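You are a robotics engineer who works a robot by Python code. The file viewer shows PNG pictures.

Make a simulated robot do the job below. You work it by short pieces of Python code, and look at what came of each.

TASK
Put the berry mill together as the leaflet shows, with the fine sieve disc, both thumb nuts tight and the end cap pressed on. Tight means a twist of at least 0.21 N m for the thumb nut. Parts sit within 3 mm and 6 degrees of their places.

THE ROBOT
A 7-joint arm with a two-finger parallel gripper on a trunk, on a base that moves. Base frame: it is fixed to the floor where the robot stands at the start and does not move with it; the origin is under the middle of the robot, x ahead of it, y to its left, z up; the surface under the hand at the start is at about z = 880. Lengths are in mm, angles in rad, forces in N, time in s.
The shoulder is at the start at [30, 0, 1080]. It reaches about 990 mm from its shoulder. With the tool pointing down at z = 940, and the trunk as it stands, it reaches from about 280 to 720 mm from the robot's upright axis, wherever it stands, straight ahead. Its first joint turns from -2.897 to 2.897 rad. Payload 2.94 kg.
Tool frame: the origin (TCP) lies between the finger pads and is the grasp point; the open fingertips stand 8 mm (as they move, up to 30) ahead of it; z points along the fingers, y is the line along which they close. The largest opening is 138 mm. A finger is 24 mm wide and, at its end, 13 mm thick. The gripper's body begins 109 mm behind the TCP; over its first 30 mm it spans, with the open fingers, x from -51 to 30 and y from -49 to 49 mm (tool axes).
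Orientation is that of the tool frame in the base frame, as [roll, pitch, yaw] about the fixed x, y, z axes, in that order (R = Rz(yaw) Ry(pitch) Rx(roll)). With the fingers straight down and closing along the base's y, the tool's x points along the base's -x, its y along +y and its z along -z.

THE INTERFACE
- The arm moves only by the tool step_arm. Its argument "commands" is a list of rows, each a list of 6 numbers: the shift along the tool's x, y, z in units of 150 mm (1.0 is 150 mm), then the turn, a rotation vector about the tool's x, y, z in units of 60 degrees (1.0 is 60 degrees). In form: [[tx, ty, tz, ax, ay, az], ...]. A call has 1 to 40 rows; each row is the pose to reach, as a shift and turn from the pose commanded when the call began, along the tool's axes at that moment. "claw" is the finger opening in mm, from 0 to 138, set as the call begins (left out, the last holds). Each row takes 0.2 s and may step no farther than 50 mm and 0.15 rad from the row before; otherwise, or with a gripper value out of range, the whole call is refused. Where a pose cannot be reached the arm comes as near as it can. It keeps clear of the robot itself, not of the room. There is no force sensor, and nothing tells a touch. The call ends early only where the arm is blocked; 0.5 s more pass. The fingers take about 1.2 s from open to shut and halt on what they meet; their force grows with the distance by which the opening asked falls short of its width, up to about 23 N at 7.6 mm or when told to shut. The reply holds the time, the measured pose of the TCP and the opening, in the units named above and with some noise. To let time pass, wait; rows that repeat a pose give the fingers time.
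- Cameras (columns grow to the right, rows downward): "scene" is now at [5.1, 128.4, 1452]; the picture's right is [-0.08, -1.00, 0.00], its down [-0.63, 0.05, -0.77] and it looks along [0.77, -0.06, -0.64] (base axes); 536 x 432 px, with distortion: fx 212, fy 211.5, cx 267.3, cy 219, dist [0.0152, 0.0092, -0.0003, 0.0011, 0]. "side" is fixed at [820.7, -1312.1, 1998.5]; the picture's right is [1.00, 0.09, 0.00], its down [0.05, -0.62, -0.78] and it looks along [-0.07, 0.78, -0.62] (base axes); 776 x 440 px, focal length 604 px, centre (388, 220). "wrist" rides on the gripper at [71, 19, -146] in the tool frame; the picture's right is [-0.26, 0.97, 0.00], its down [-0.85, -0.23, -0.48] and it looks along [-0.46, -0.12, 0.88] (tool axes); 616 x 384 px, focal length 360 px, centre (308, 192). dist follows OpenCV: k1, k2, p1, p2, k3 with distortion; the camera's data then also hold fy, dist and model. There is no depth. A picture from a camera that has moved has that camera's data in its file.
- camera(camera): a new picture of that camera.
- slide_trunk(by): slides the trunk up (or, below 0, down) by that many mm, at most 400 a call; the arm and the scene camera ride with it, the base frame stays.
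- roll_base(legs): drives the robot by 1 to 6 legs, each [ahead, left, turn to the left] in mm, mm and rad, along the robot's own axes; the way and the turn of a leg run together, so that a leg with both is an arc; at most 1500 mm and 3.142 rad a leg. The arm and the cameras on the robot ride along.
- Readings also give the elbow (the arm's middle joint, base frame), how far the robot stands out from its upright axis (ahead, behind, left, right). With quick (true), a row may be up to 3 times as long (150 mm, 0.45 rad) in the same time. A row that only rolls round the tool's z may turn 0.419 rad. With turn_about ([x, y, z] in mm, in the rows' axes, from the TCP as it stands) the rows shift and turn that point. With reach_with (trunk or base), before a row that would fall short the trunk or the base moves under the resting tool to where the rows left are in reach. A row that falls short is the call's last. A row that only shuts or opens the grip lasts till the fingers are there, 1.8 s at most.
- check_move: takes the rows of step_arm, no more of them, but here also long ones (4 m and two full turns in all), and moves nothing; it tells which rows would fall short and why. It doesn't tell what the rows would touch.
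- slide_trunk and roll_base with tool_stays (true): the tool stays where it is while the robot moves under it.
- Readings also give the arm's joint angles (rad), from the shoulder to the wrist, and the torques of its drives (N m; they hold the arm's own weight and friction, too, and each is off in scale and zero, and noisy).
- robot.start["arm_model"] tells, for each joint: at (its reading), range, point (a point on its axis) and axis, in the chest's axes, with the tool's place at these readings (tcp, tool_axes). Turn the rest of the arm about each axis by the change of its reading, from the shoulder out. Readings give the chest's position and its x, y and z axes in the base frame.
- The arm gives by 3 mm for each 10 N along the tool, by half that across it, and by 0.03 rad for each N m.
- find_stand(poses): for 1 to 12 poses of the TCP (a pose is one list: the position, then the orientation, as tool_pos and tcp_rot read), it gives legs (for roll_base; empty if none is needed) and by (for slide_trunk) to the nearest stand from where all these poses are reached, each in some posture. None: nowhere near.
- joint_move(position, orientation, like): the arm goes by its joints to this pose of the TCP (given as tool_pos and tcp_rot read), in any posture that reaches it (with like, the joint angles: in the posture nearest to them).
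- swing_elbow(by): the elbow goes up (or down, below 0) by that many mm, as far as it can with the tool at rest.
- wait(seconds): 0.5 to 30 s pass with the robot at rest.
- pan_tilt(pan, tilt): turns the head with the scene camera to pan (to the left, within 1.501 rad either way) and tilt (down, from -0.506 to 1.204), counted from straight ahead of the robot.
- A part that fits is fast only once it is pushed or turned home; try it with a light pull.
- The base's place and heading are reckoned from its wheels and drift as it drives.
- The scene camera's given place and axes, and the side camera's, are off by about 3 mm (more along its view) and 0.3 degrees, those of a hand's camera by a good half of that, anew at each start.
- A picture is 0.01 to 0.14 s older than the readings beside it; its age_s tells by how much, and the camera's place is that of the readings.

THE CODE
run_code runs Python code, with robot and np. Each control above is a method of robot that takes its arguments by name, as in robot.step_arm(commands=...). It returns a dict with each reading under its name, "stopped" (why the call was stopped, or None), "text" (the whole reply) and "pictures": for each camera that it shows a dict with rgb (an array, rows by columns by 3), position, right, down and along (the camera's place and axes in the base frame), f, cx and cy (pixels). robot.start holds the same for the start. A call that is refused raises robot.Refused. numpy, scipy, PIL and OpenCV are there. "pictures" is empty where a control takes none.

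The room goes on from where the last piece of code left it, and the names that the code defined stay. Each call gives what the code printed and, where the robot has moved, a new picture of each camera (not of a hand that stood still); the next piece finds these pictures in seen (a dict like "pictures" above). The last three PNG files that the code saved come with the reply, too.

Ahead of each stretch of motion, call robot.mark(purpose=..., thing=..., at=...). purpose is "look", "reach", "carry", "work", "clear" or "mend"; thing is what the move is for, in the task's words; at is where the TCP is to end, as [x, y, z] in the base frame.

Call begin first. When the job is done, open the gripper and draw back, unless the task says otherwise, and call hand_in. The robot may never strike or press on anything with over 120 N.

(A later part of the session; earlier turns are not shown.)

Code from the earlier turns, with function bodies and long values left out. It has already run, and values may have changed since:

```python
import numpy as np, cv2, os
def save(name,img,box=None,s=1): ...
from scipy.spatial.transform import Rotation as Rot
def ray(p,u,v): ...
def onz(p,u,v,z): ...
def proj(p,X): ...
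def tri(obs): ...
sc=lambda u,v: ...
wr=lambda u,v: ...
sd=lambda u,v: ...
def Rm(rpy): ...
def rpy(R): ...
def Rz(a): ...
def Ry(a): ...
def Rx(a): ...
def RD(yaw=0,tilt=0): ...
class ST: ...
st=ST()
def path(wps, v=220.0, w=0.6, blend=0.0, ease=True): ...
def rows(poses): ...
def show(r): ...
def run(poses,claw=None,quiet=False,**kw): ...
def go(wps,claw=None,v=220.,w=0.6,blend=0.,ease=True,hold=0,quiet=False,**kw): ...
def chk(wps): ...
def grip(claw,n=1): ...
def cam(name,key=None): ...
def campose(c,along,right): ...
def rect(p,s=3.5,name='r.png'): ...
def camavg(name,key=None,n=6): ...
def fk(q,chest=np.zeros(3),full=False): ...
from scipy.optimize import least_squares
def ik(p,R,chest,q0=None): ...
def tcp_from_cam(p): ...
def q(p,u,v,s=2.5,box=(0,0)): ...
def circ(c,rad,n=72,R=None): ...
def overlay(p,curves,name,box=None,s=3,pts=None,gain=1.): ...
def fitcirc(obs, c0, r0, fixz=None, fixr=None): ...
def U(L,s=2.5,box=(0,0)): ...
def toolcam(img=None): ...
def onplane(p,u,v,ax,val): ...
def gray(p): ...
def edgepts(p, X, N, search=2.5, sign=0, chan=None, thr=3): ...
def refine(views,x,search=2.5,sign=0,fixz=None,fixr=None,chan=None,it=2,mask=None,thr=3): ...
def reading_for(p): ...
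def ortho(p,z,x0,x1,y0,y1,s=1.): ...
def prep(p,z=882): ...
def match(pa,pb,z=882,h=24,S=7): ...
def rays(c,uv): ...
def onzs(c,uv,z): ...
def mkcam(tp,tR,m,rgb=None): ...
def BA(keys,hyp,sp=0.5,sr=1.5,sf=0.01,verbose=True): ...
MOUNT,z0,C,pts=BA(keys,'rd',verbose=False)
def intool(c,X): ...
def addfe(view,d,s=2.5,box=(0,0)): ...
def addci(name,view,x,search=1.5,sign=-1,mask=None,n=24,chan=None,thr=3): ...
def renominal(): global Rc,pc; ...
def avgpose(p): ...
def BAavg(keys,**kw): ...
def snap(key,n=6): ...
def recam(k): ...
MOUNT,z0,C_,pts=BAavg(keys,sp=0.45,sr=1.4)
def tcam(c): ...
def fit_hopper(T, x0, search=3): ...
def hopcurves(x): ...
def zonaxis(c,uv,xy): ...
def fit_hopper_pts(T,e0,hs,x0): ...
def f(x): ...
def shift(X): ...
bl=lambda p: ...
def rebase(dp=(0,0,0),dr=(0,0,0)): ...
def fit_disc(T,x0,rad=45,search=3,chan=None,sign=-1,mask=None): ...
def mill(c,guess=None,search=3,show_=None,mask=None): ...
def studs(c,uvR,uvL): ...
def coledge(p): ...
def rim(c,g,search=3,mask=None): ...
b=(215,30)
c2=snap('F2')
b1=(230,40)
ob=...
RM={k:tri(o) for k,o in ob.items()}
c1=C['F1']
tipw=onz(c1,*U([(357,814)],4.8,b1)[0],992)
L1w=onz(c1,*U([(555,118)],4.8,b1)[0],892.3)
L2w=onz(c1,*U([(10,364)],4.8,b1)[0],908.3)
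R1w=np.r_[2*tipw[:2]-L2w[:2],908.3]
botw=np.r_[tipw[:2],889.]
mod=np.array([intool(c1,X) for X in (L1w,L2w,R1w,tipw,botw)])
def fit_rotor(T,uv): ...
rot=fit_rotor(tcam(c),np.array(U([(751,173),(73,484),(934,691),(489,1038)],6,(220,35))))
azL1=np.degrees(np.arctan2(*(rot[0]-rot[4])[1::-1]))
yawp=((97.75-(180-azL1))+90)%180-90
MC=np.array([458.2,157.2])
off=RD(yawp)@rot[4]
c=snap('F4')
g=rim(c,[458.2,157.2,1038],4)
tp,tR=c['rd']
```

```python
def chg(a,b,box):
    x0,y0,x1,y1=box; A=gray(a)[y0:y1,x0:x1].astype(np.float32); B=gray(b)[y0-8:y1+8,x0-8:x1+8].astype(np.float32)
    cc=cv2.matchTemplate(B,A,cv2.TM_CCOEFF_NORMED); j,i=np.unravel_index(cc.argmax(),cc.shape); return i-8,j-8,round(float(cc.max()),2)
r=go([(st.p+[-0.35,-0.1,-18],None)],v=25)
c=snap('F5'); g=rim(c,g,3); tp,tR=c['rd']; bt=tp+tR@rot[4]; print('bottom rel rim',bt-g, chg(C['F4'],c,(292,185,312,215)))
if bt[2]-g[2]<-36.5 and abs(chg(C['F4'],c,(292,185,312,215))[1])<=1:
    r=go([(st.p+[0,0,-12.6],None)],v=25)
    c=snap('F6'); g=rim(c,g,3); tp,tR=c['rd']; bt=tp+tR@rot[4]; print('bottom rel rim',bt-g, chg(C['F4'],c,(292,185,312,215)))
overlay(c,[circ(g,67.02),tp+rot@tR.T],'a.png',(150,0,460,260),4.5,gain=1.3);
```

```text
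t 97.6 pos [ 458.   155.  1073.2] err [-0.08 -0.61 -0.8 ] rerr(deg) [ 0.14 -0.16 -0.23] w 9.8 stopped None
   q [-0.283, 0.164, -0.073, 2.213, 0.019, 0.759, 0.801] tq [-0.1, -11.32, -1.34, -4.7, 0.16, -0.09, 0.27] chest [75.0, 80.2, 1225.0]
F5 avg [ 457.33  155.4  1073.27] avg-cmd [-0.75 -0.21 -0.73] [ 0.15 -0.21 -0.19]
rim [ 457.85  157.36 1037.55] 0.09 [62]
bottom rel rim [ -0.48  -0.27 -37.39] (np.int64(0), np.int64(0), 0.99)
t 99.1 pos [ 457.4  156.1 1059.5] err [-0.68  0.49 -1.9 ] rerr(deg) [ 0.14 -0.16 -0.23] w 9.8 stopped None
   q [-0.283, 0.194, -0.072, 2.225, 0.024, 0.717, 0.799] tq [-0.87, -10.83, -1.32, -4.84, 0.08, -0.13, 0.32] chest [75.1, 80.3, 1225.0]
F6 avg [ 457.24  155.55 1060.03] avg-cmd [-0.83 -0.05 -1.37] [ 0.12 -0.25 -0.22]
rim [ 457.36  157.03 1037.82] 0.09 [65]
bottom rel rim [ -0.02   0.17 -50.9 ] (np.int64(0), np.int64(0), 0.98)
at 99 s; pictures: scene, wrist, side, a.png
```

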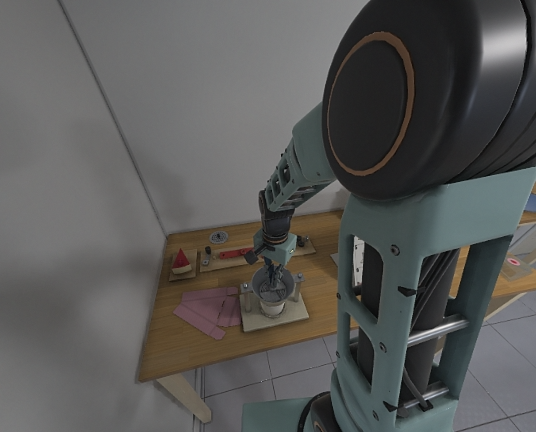

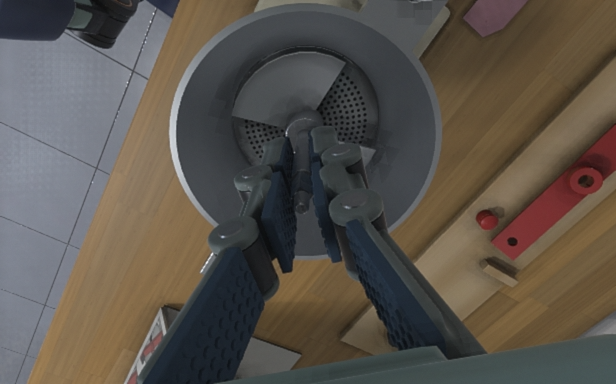

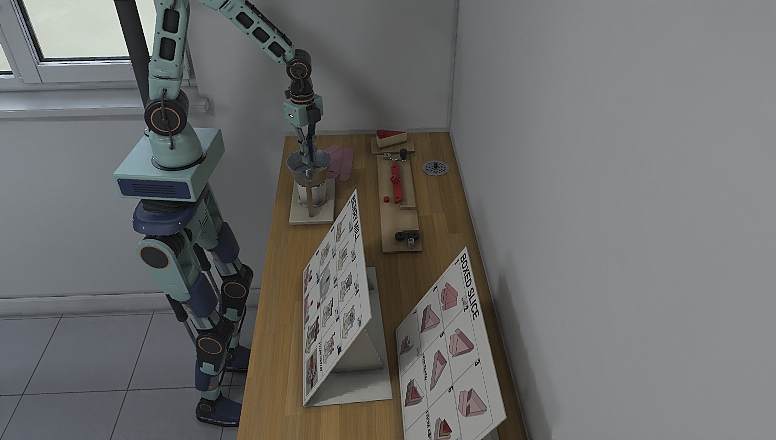

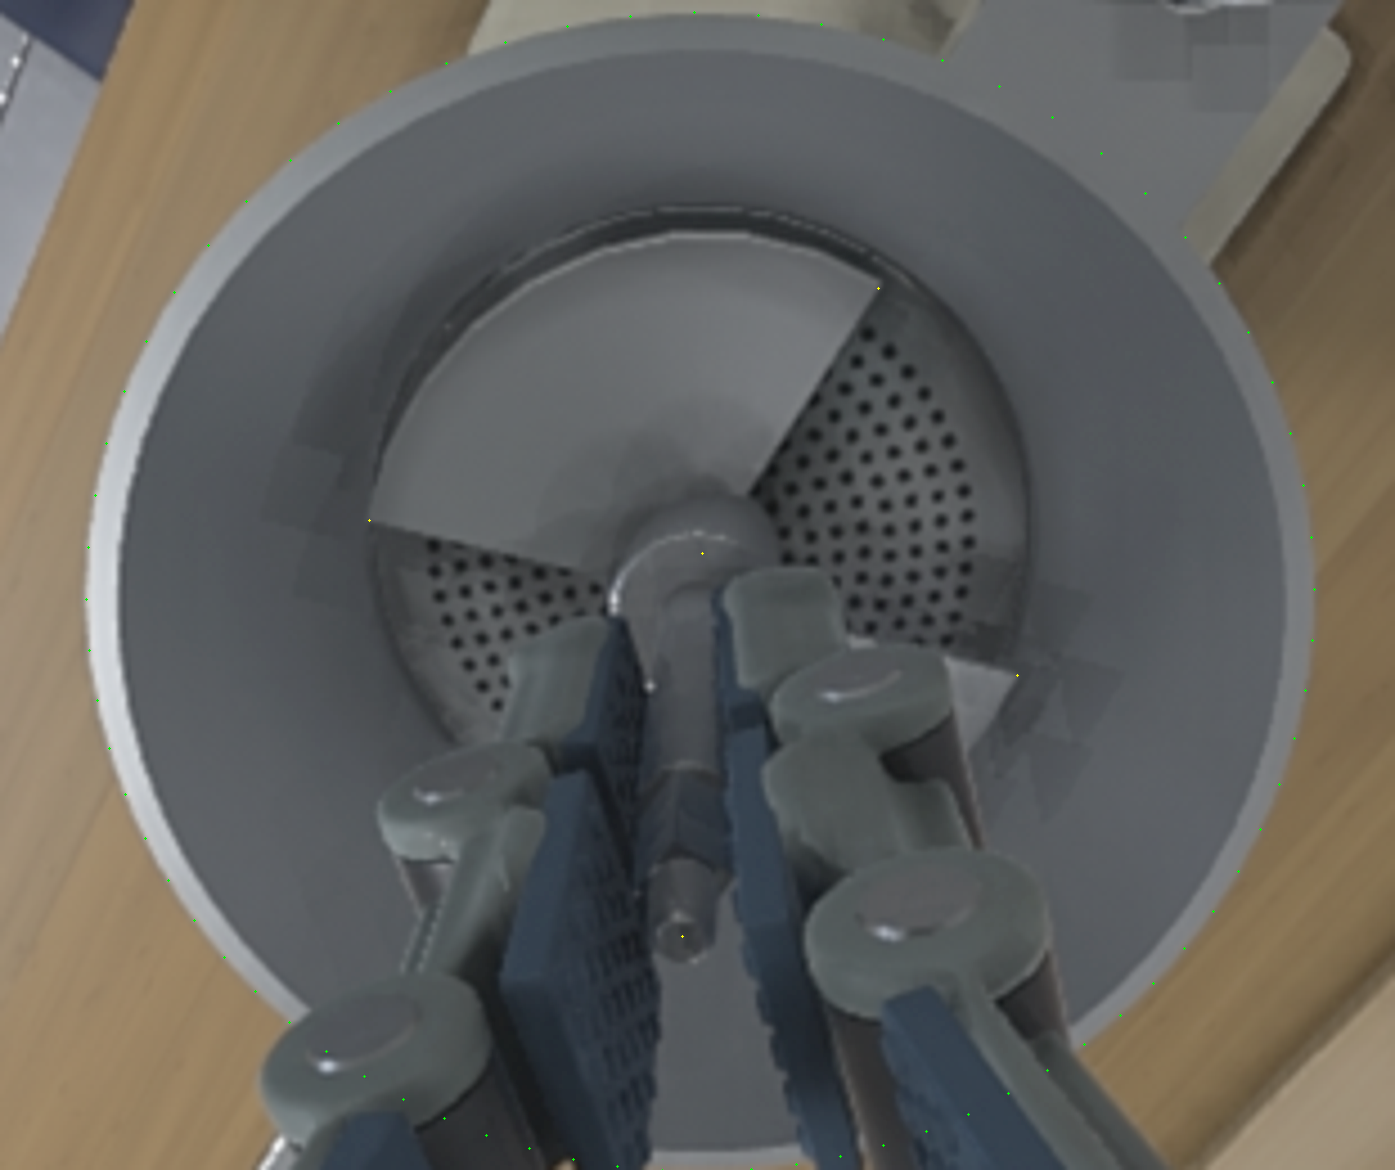

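```python
robot.mark(purpose='clear',thing='rotor',at=[458,156,1135])
r=grip(30)
c0=snap('F7'); g=rim(c0,g,3); print('tip rel rim (held)',C['F6']['rd'][0]+C['F6']['rd'][1]@rot[3]-g)
r=go([([458,156,1135],RD(-45))],v=150)
c=snap('F8'); g=rim(c,g,3)
save('a.png',np.hstack([overlay(c0,[],None,(225,40,385,230),4.8,gain=1.4),overlay(c,[circ(g+[0,0,52.1],2,12),circ(g-[0,0,26],11,30)],None,(255,50,375,192.5 .__int__()),6.4,gain=1.4)[:912] if False else np.pad(overlay(c,[circ(g+[0,0,52.1],2,12),circ(g-[0,0,26],11,30)],None,(255,50,375,192),6.4,gain=1.4),((0,4),(0,0),(0,0)))]))
```

```text
t 99.6 pos [ 457.5  156.1 1059.4] err [-0.58  0.49 -2.  ] rerr(deg) [ 0.14 -0.16 -0.23] w 30.4 stopped None
   q [-0.283, 0.194, -0.072, 2.225, 0.024, 0.717, 0.799] tq [-0.58, -11.05, -1.34, -4.49, 0.08, -0.03, 0.29] chest [75.1, 80.3, 1225.0]
F7 avg [ 457.4   155.6  1059.98] avg-cmd [-0.68 -0.   -1.42] [ 0.12 -0.25 -0.22]
rim [ 457.34  157.01 1037.89] 0.1 [66]
tip rel rim (held) [-1.22 -0.95 52.01]
t 100.8 pos [ 457.3  155.8 1132.5] err [-0.7 -0.2 -2.5] rerr(deg) [ 0.31 -0.23 -0.13] w 30.4 stopped None
   q [-0.302, 0.059, -0.087, 2.136, 0.012, 0.941, 0.988] tq [-0.61, -9.14, -1.09, -5.48, 0.14, 0.01, 0.26] chest [75.0, 80.2, 1225.0]
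F8 avg [ 457.04  155.95 1133.09] avg-cmd [-0.96 -0.05 -1.91] [ 0.26 -0.22 -0.12]
rim [ 457.7   156.49 1037.44] 0.13 [63]
at 101 s; pictures: scene, wrist, side, a.png
```

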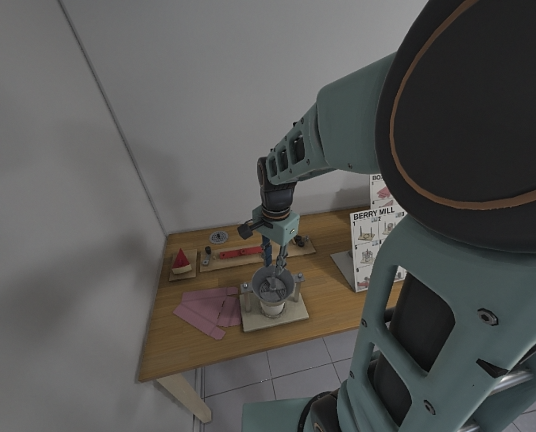

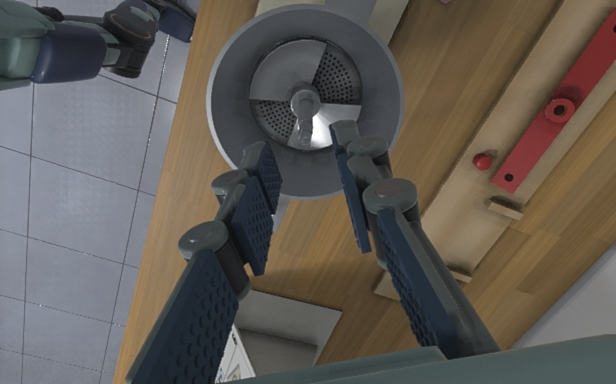

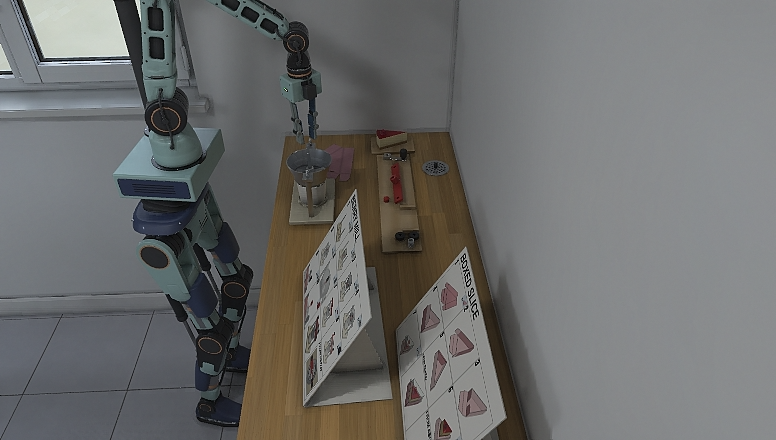

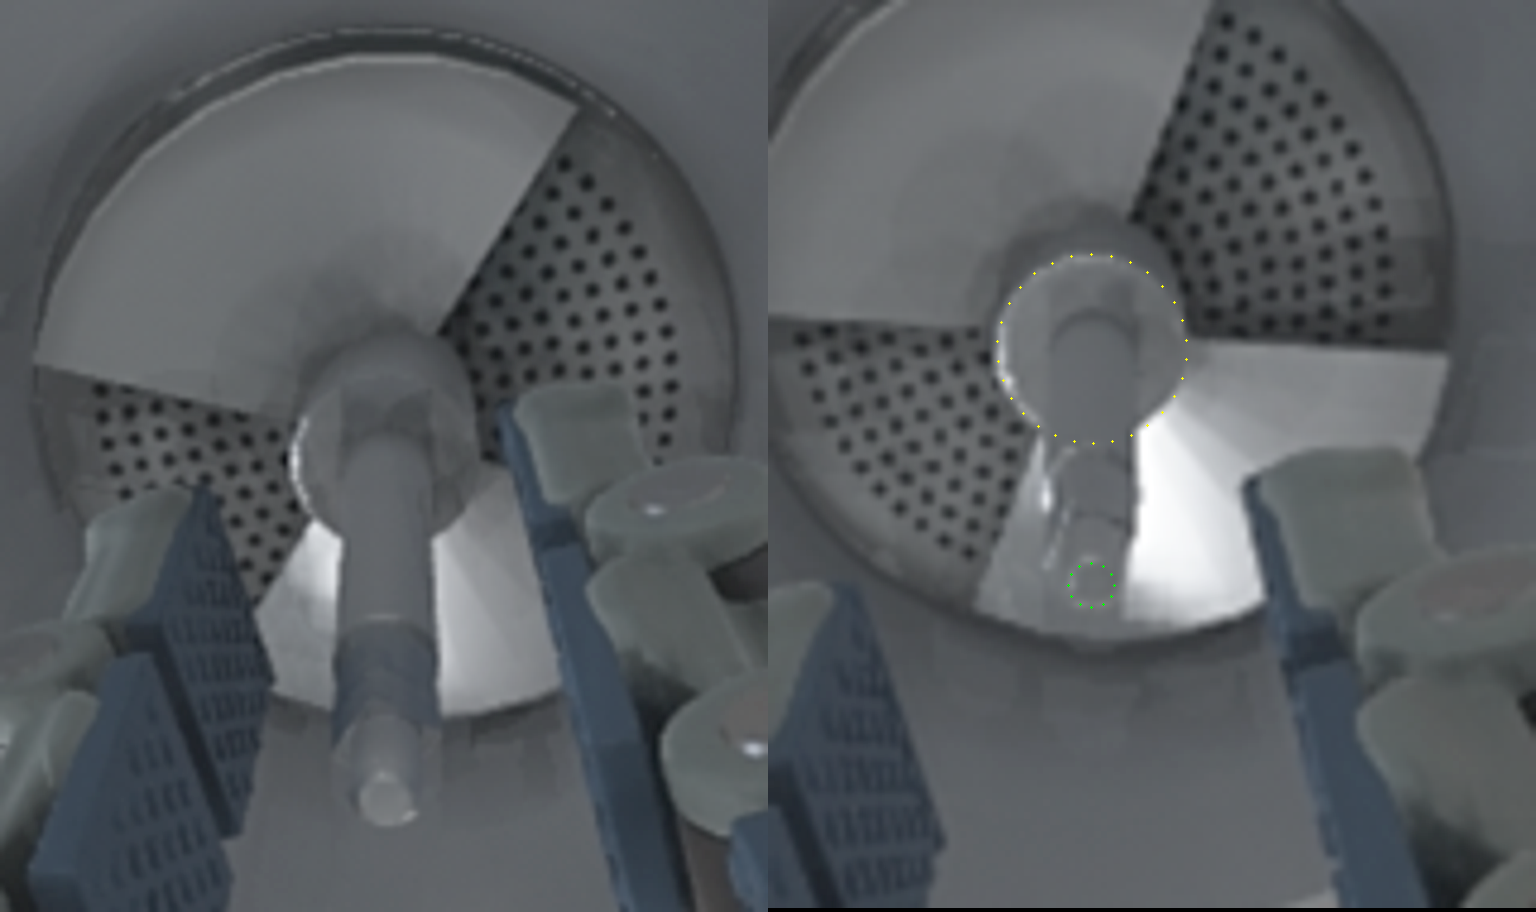

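```python
rebase((-0.4,-0.3,-1.2),(0.1,-0.15,-0.12))
SP=shift(pts['spring']); print(SP)
robot.mark(purpose='reach',thing='spring',at=[769.5,-34,925])
r=go([([560,120,1125],RD(-57)),([735,-15,1040],RD(-79)),([769.5,-34,965],RD(-83))],claw=30,v=[210,210,150],blend=0.25)
c=snap('G0')
overlay(c,[circ([769.5,-34,914],8.5,24),circ([769.5,-34,889],8.5,24)],'a.png',(215,30,400,215),6,gain=1.3);
```

```text
[769.5  -33.94 914.43]
t 103.8 pos [770.4 -33.6 964.7] err [ 0.9  0.4 -0.3] rerr(deg) [0.1  0.16 0.17] w 30.4 stopped None
   q [0.061, 1.152, -0.257, 0.845, 0.253, 1.173, 1.173] tq [-1.15, -24.31, -2.95, -5.66, 0.07, -0.08, 0.26] chest [75.2, 80.3, 1225.1]
G0 avg [769.93 -33.47 964.12] avg-cmd [ 0.43  0.53 -0.88] [0.03 0.13 0.16]
at 104 s; pictures: scene, wrist, side, a.png
```

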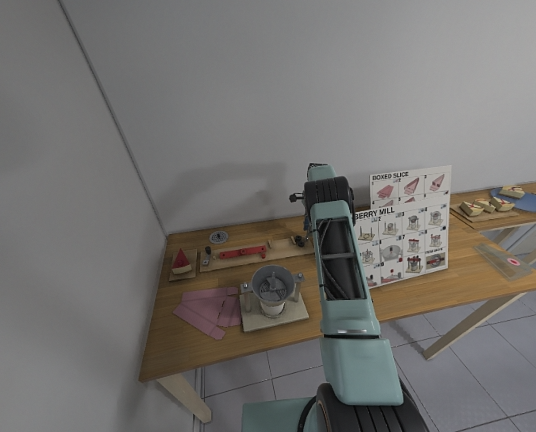

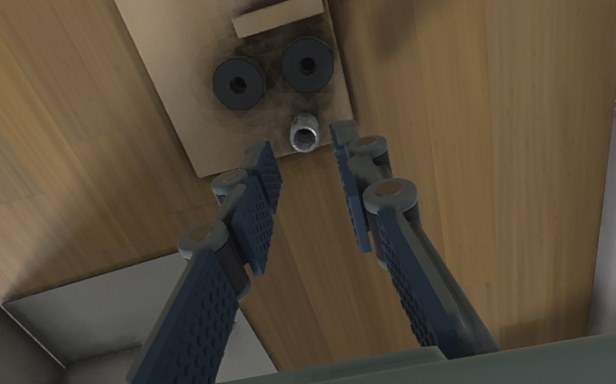

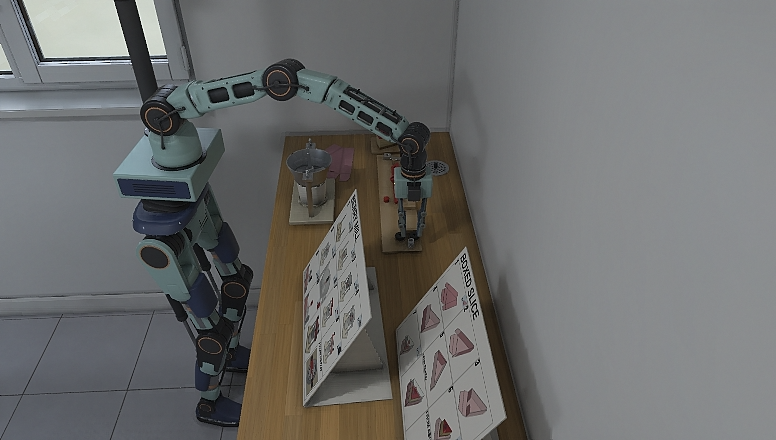

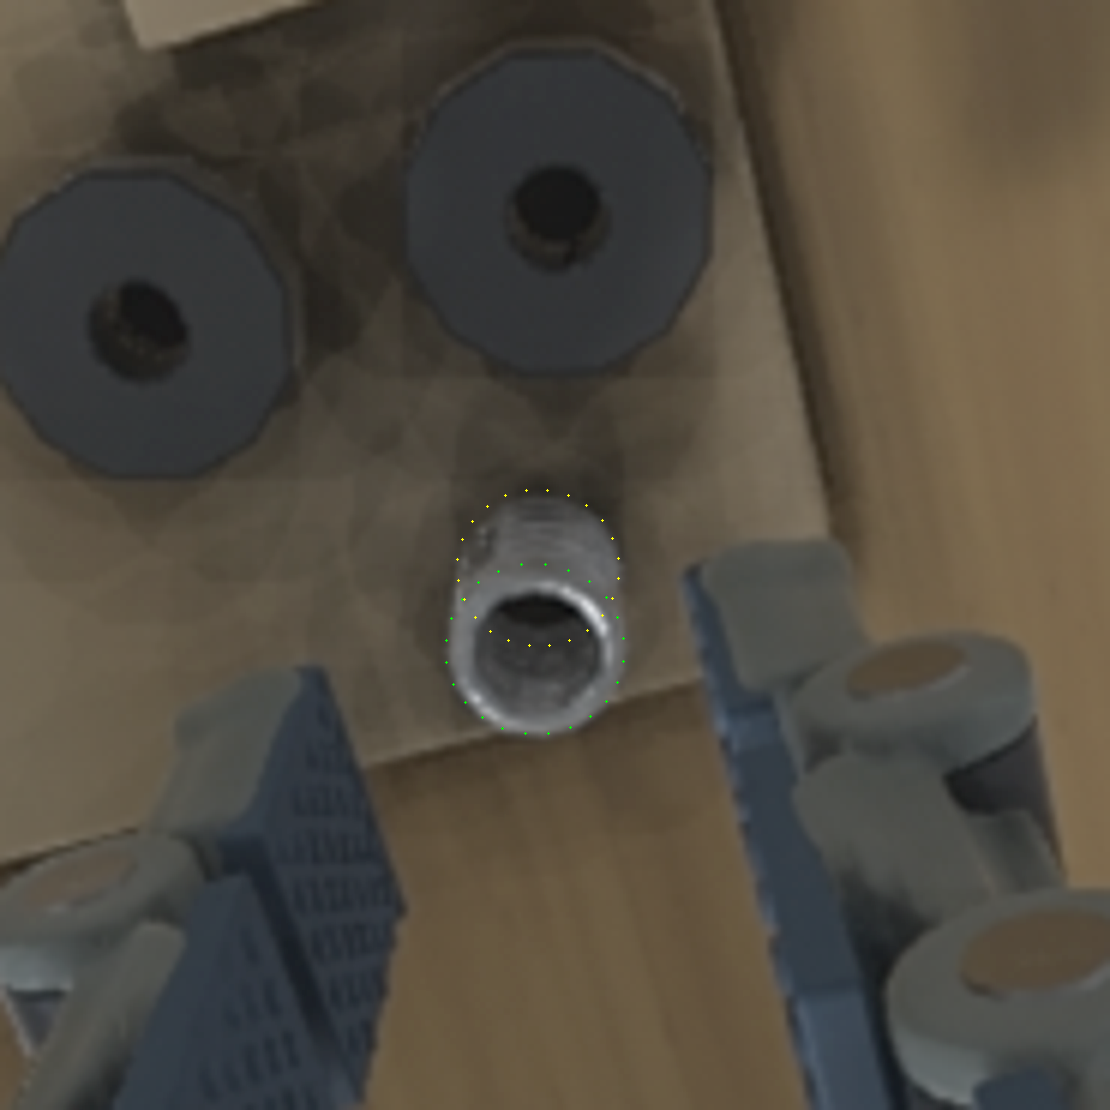

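```python
sp=onz(c,*U([(537,656)],6,(215,30))[0],915); print(sp)
r=go([([sp[0]-0.3,sp[1]-0.3,925],RD(-83))],v=80)
c1=snap('G1')
r=grip(0)
robot.mark(purpose='carry',thing='spring',at=[458,157,1048])
r=go([(st.p+[0,0,28],None)],v=80)
c=snap('G2')
save('a.png',np.hstack([overlay(cc,[],None,(255,95,355,215),7.5,gain=1.4) for cc in (c1,c)]))
```

```text
[769.7  -34.23 915.  ]
t 105.1 pos [770.3 -35.2 925.6] err [ 0.9  -0.67  0.6 ] rerr(deg) [0.05 0.1  0.17] w 30.4 stopped None
   q [0.065, 1.208, -0.25, 0.843, 0.26, 1.115, 1.168] tq [-0.78, -23.98, -2.88, -5.66, 0.07, -0.06, 0.31] chest [75.1, 80.3, 1225.1]
G1 avg [770.16 -34.19 925.04] avg-cmd [0.76 0.34 0.04] [0.03 0.05 0.24]
t 105.9 pos [770.3 -35.2 925.5] err [ 0.9  -0.67  0.5 ] rerr(deg) [0.05 0.1  0.17] w 16.3 stopped None
   q [0.065, 1.21, -0.25, 0.843, 0.26, 1.115, 1.168] tq [-0.63, -24.1, -2.88, -5.66, 0.1, -0.05, 0.3] chest [75.1, 80.3, 1225.1]
t 107.1 pos [769.8 -35.  952.4] err [ 0.4  -0.47 -0.6 ] rerr(deg) [0.05 0.1  0.17] w 16.3 stopped None
   q [0.061, 1.162, -0.253, 0.855, 0.255, 1.15, 1.168] tq [-1.07, -23.34, -3.07, -5.95, 0.03, -0.06, 0.33] chest [75.0, 80.3, 1225.1]
G2 avg [769.66 -34.49 952.55] avg-cmd [ 0.26  0.03 -0.45] [-0.02  0.06  0.17]
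at 107 s; pictures: scene, wrist, side, a.png
```

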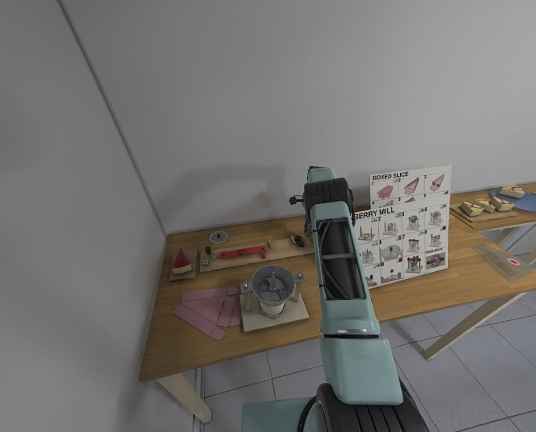

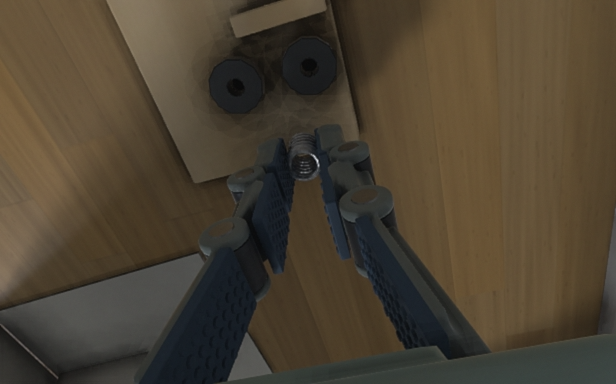

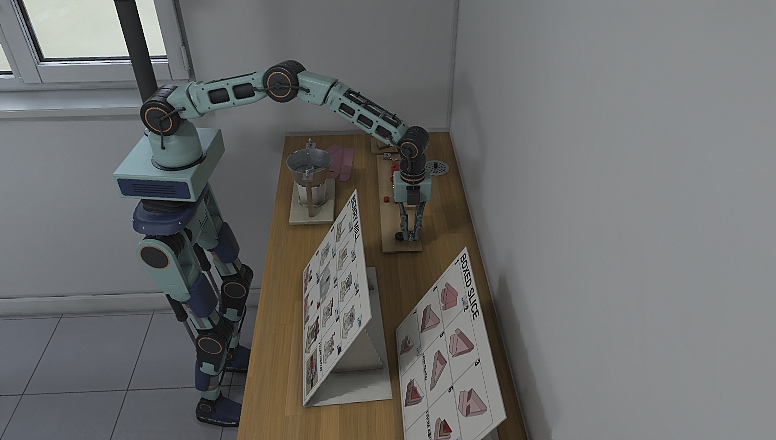

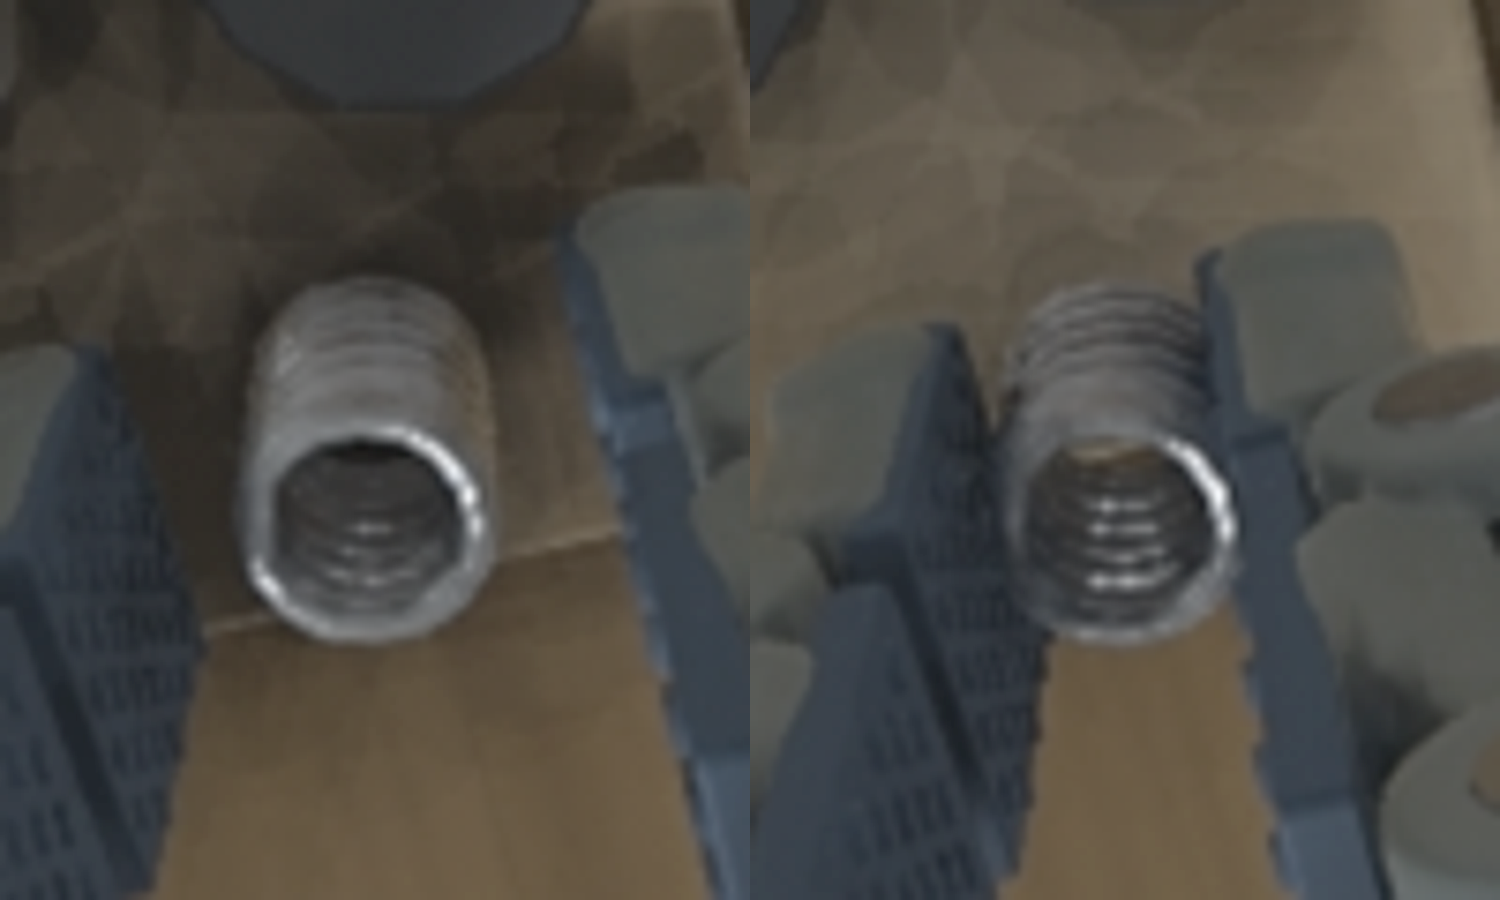

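```python
T=tcam(c); s_top=onplane(T,*U([(1122-750,528)],7.5,(255,95))[0],2,10.0); print(s_top, intool(c1,onz(c1,*U([(369,527)],7.5,(255,95))[0],915)))
s_bot=s_top+[0,0,26]
MC=np.array([457.9,157.0]); yw=-60; off=RD(yw)@s_bot
r=go([([750,-15,1030],RD(-81)),([600,90,1135],RD(-70)),([490,143,1148],RD(-62)),([MC[0]-off[0],MC[1]-off[1],1133],RD(yw))],v=[170,200,190,110],blend=0.22)
c=snap('G3'); g=rim(c,[457.9,157,1037.8],4); tp,tR=c['rd']; print('bottom rel tip',tp+tR@s_bot-g-[0,0,52.1])
overlay(c,[circ(g,67.02),circ(g+[0,0,52.1],2,12),circ(tp+tR@s_top,6.2,16)],'a.png',(190,0,420,220),5,gain=1.3);
```

```text
[ 0.44  0.52 10.  ] [ 0.54  0.36 10.04]
t 110.4 pos [ 458.7  155.4 1131.1] err [ 1.03 -0.96 -1.9 ] rerr(deg) [ 0.12  0.03 -0.08] w 16.3 stopped None
   q [-0.389, 0.072, -0.178, 2.129, 0.019, 0.942, 1.241] tq [-0.03, -10.07, -1.3, -5.36, 0.18, -0.07, 0.27] chest [75.1, 80.3, 1225.1]
G3 avg [ 458.57  155.34 1131.53] avg-cmd [ 0.9  -1.02 -1.47] [ 0.07  0.03 -0.1 ]
rim [ 457.64  155.95 1038.11] 0.12 [60]
bottom rel tip [1.15 0.07 5.33]
at 110 s; pictures: scene, wrist, side, a.png
```

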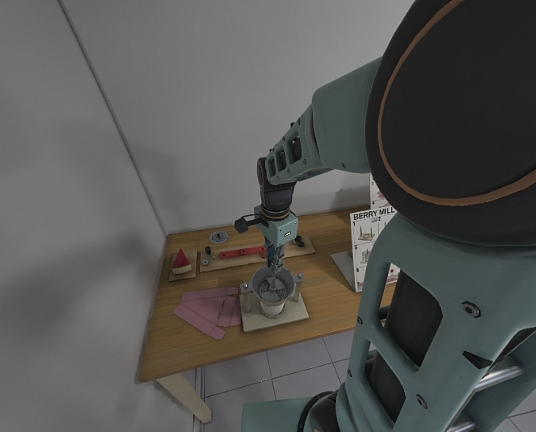

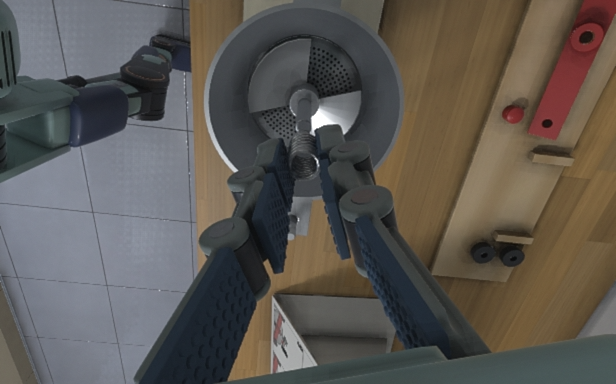

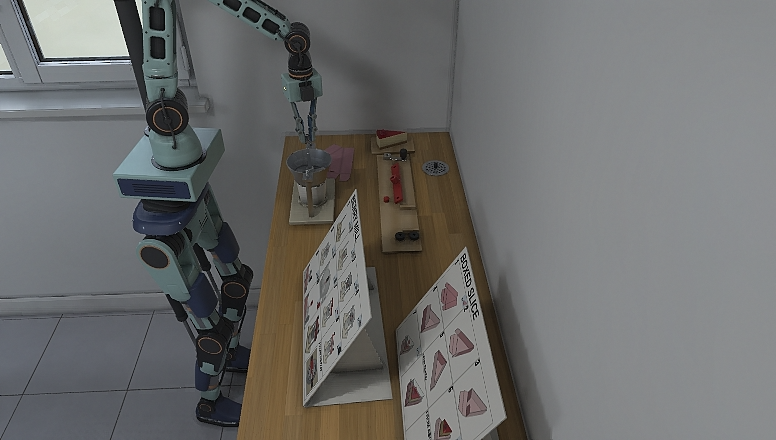

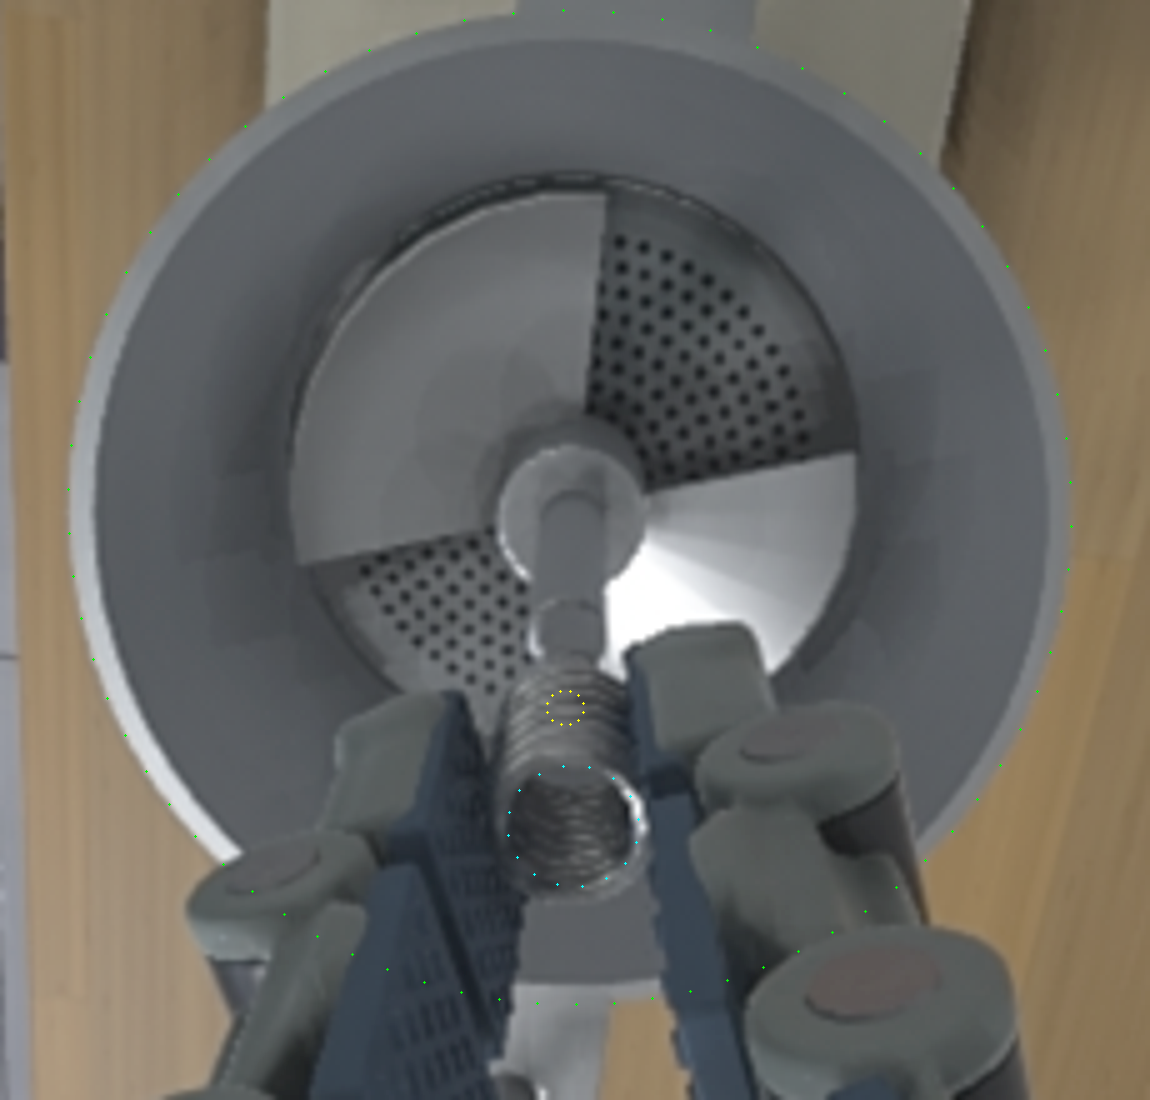

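```python
t=st.p+[-0.9,0.1,0]
r=go([(t+[0,0,-4],None),(t+[0,0,-38],None)],v=30)
c=snap('G4'); g=rim(c,g,3); tp,tR=c['rd']; d=tp+tR@s_bot-g-[0,0,52.1]; print('bottom rel tip',d)
ok=chg(C['G3'],c,(290,150,320,180)); print(ok)
save('a.png',overlay(c,[circ(g,67.02),circ(g+[0,0,52.1],2,12),circ(tp+tR@s_top,6.2,16)],None,(190,0,420,220),5,gain=1.3))
```

```text
t 112.2 pos [ 457.2  156.2 1094.8] err [ 0.43 -0.26 -0.2 ] rerr(deg) [ 0.1   0.29 -0.14] w 16.3 stopped None
   q [-0.382, 0.129, -0.176, 2.182, 0.035, 0.834, 1.229] tq [-0.37, -10.31, -1.37, -4.95, 0.15, -0.04, 0.27] chest [75.2, 80.3, 1225.1]
G4 avg [ 456.83  156.67 1094.98] avg-cmd [ 0.06  0.21 -0.02] [ 0.07  0.27 -0.14]
rim [ 457.07  157.26 1037.47] 0.12 [62]
bottom rel tip [ -0.17   0.09 -30.59]
(np.int64(0), np.int64(0), 0.93)
at 112 s; pictures: scene, wrist, side, a.png
```

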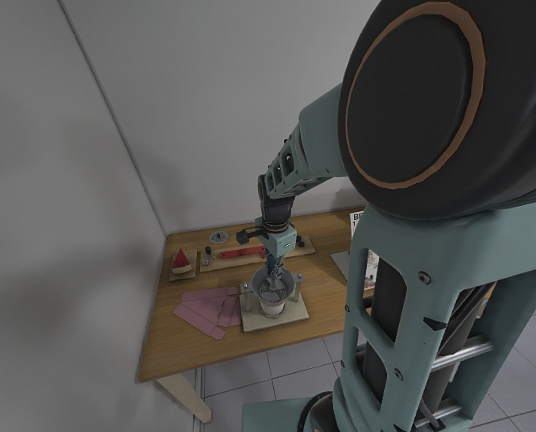

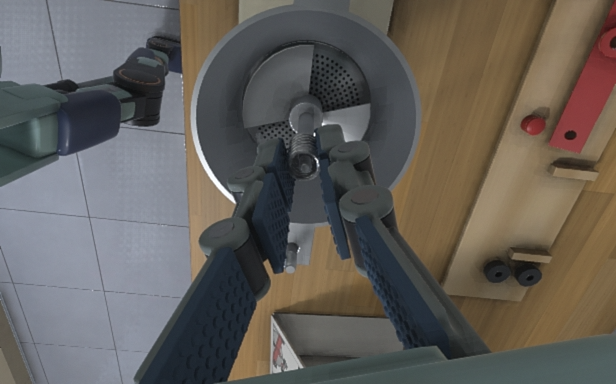

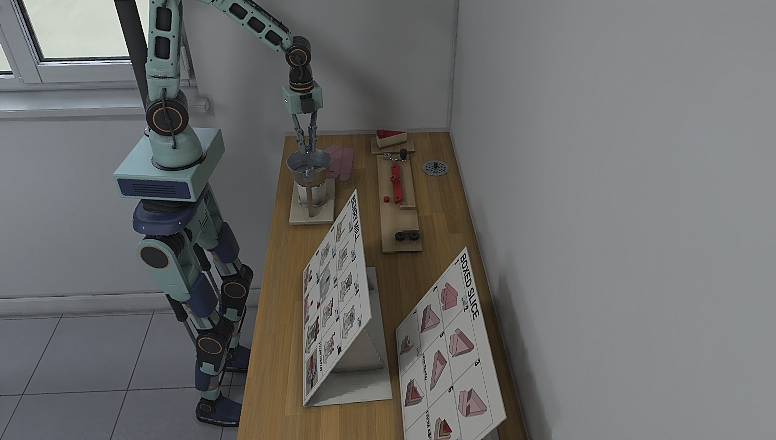

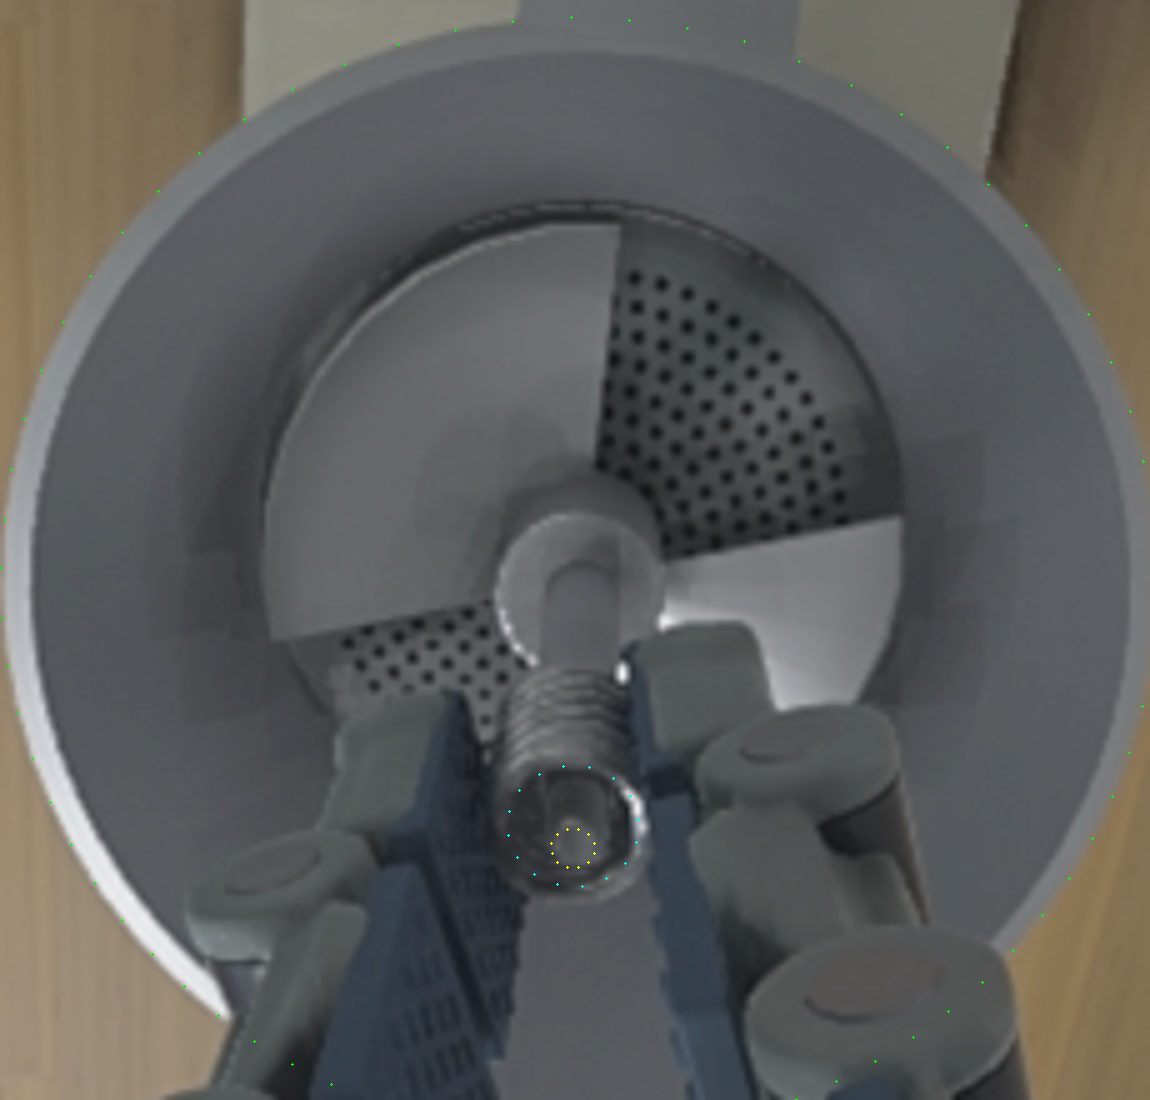

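```python
r=go([(st.p+[0.2,0,-46.5],None)],v=60)
c=snap('G5'); g=rim(c,g,3); tp,tR=c['rd']; print('bottom rel hub',tp+tR@s_bot-g+[0,0,26])
robot.mark(purpose='clear',thing='spring',at=[458,157,1135])
r=grip(36)
r=go([([458,157,1135],RD(-60))],v=160)
c=snap('G6'); g=rim(c,g,3)
save('a.png',overlay(c,[circ(g+[0,0,52.1],2,12),circ(g,8.5,24)],None,(240,40,370,170),7,gain=1.3))
save('b.png',np.vstack([overlay(C['F0'],[],None,(376,120,616,320),5,gain=1.3)[:,:1200][:750],overlay(C['F3'],[],None,(376,130,616,290),5,gain=1.3)]))
save('c.png',np.hstack([overlay(C['G6'],[],None,(496,0,616,150),6,gain=1.3),overlay(C['F8'],[],None,(476,25,616,200),36/7,gain=1.3)[:900]]))
```

```text
t 113.7 pos [ 458.5  155.5 1048.5] err [ 1.53 -0.96  0.  ] rerr(deg) [ 0.06 -0.33 -0.19] w 16.3 stopped None
   q [-0.374, 0.22, -0.168, 2.238, 0.058, 0.682, 1.208] tq [-0.02, -10.58, -1.48, -4.3, 0.18, -0.12, 0.27] chest [75.1, 80.3, 1225.1]
G5 avg [ 457.73  155.97 1048.42] avg-cmd [ 0.77 -0.49 -0.08] [ 0.02 -0.34 -0.17]
rim [ 458.6   156.49 1037.7 ] 0.13 [55]
bottom rel hub [-0.42  0.13  0.72]
t 114.3 pos [ 458.5  155.4 1048.3] err [ 1.53 -1.06 -0.2 ] rerr(deg) [ 0.06 -0.33 -0.19] w 35.8 stopped None
   q [-0.374, 0.22, -0.168, 2.238, 0.058, 0.682, 1.208] tq [-0.71, -10.97, -1.51, -4.36, 0.09, -0.04, 0.31] chest [75.1, 80.3, 1225.1]
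t 115.7 pos [ 456.7  156.6 1134.9] err [-1.3 -0.4 -0.1] rerr(deg) [ 0.06 -0.33 -0.19] w 35.8 stopped None
   q [-0.387, 0.056, -0.171, 2.135, 0.012, 0.946, 1.253] tq [-0.1, -9.04, -1.27, -5.54, 0.13, 0.01, 0.27] chest [75.0, 80.2, 1225.1]
G6 avg [ 456.96  157.25 1135.38] avg-cmd [-1.04  0.25  0.38] [ 0.02 -0.4  -0.14]
rim [ 457.78  156.97 1037.65] 0.13 [61]
at 116 s; pictures: scene, wrist, side, a.png, b.png, c.png
```

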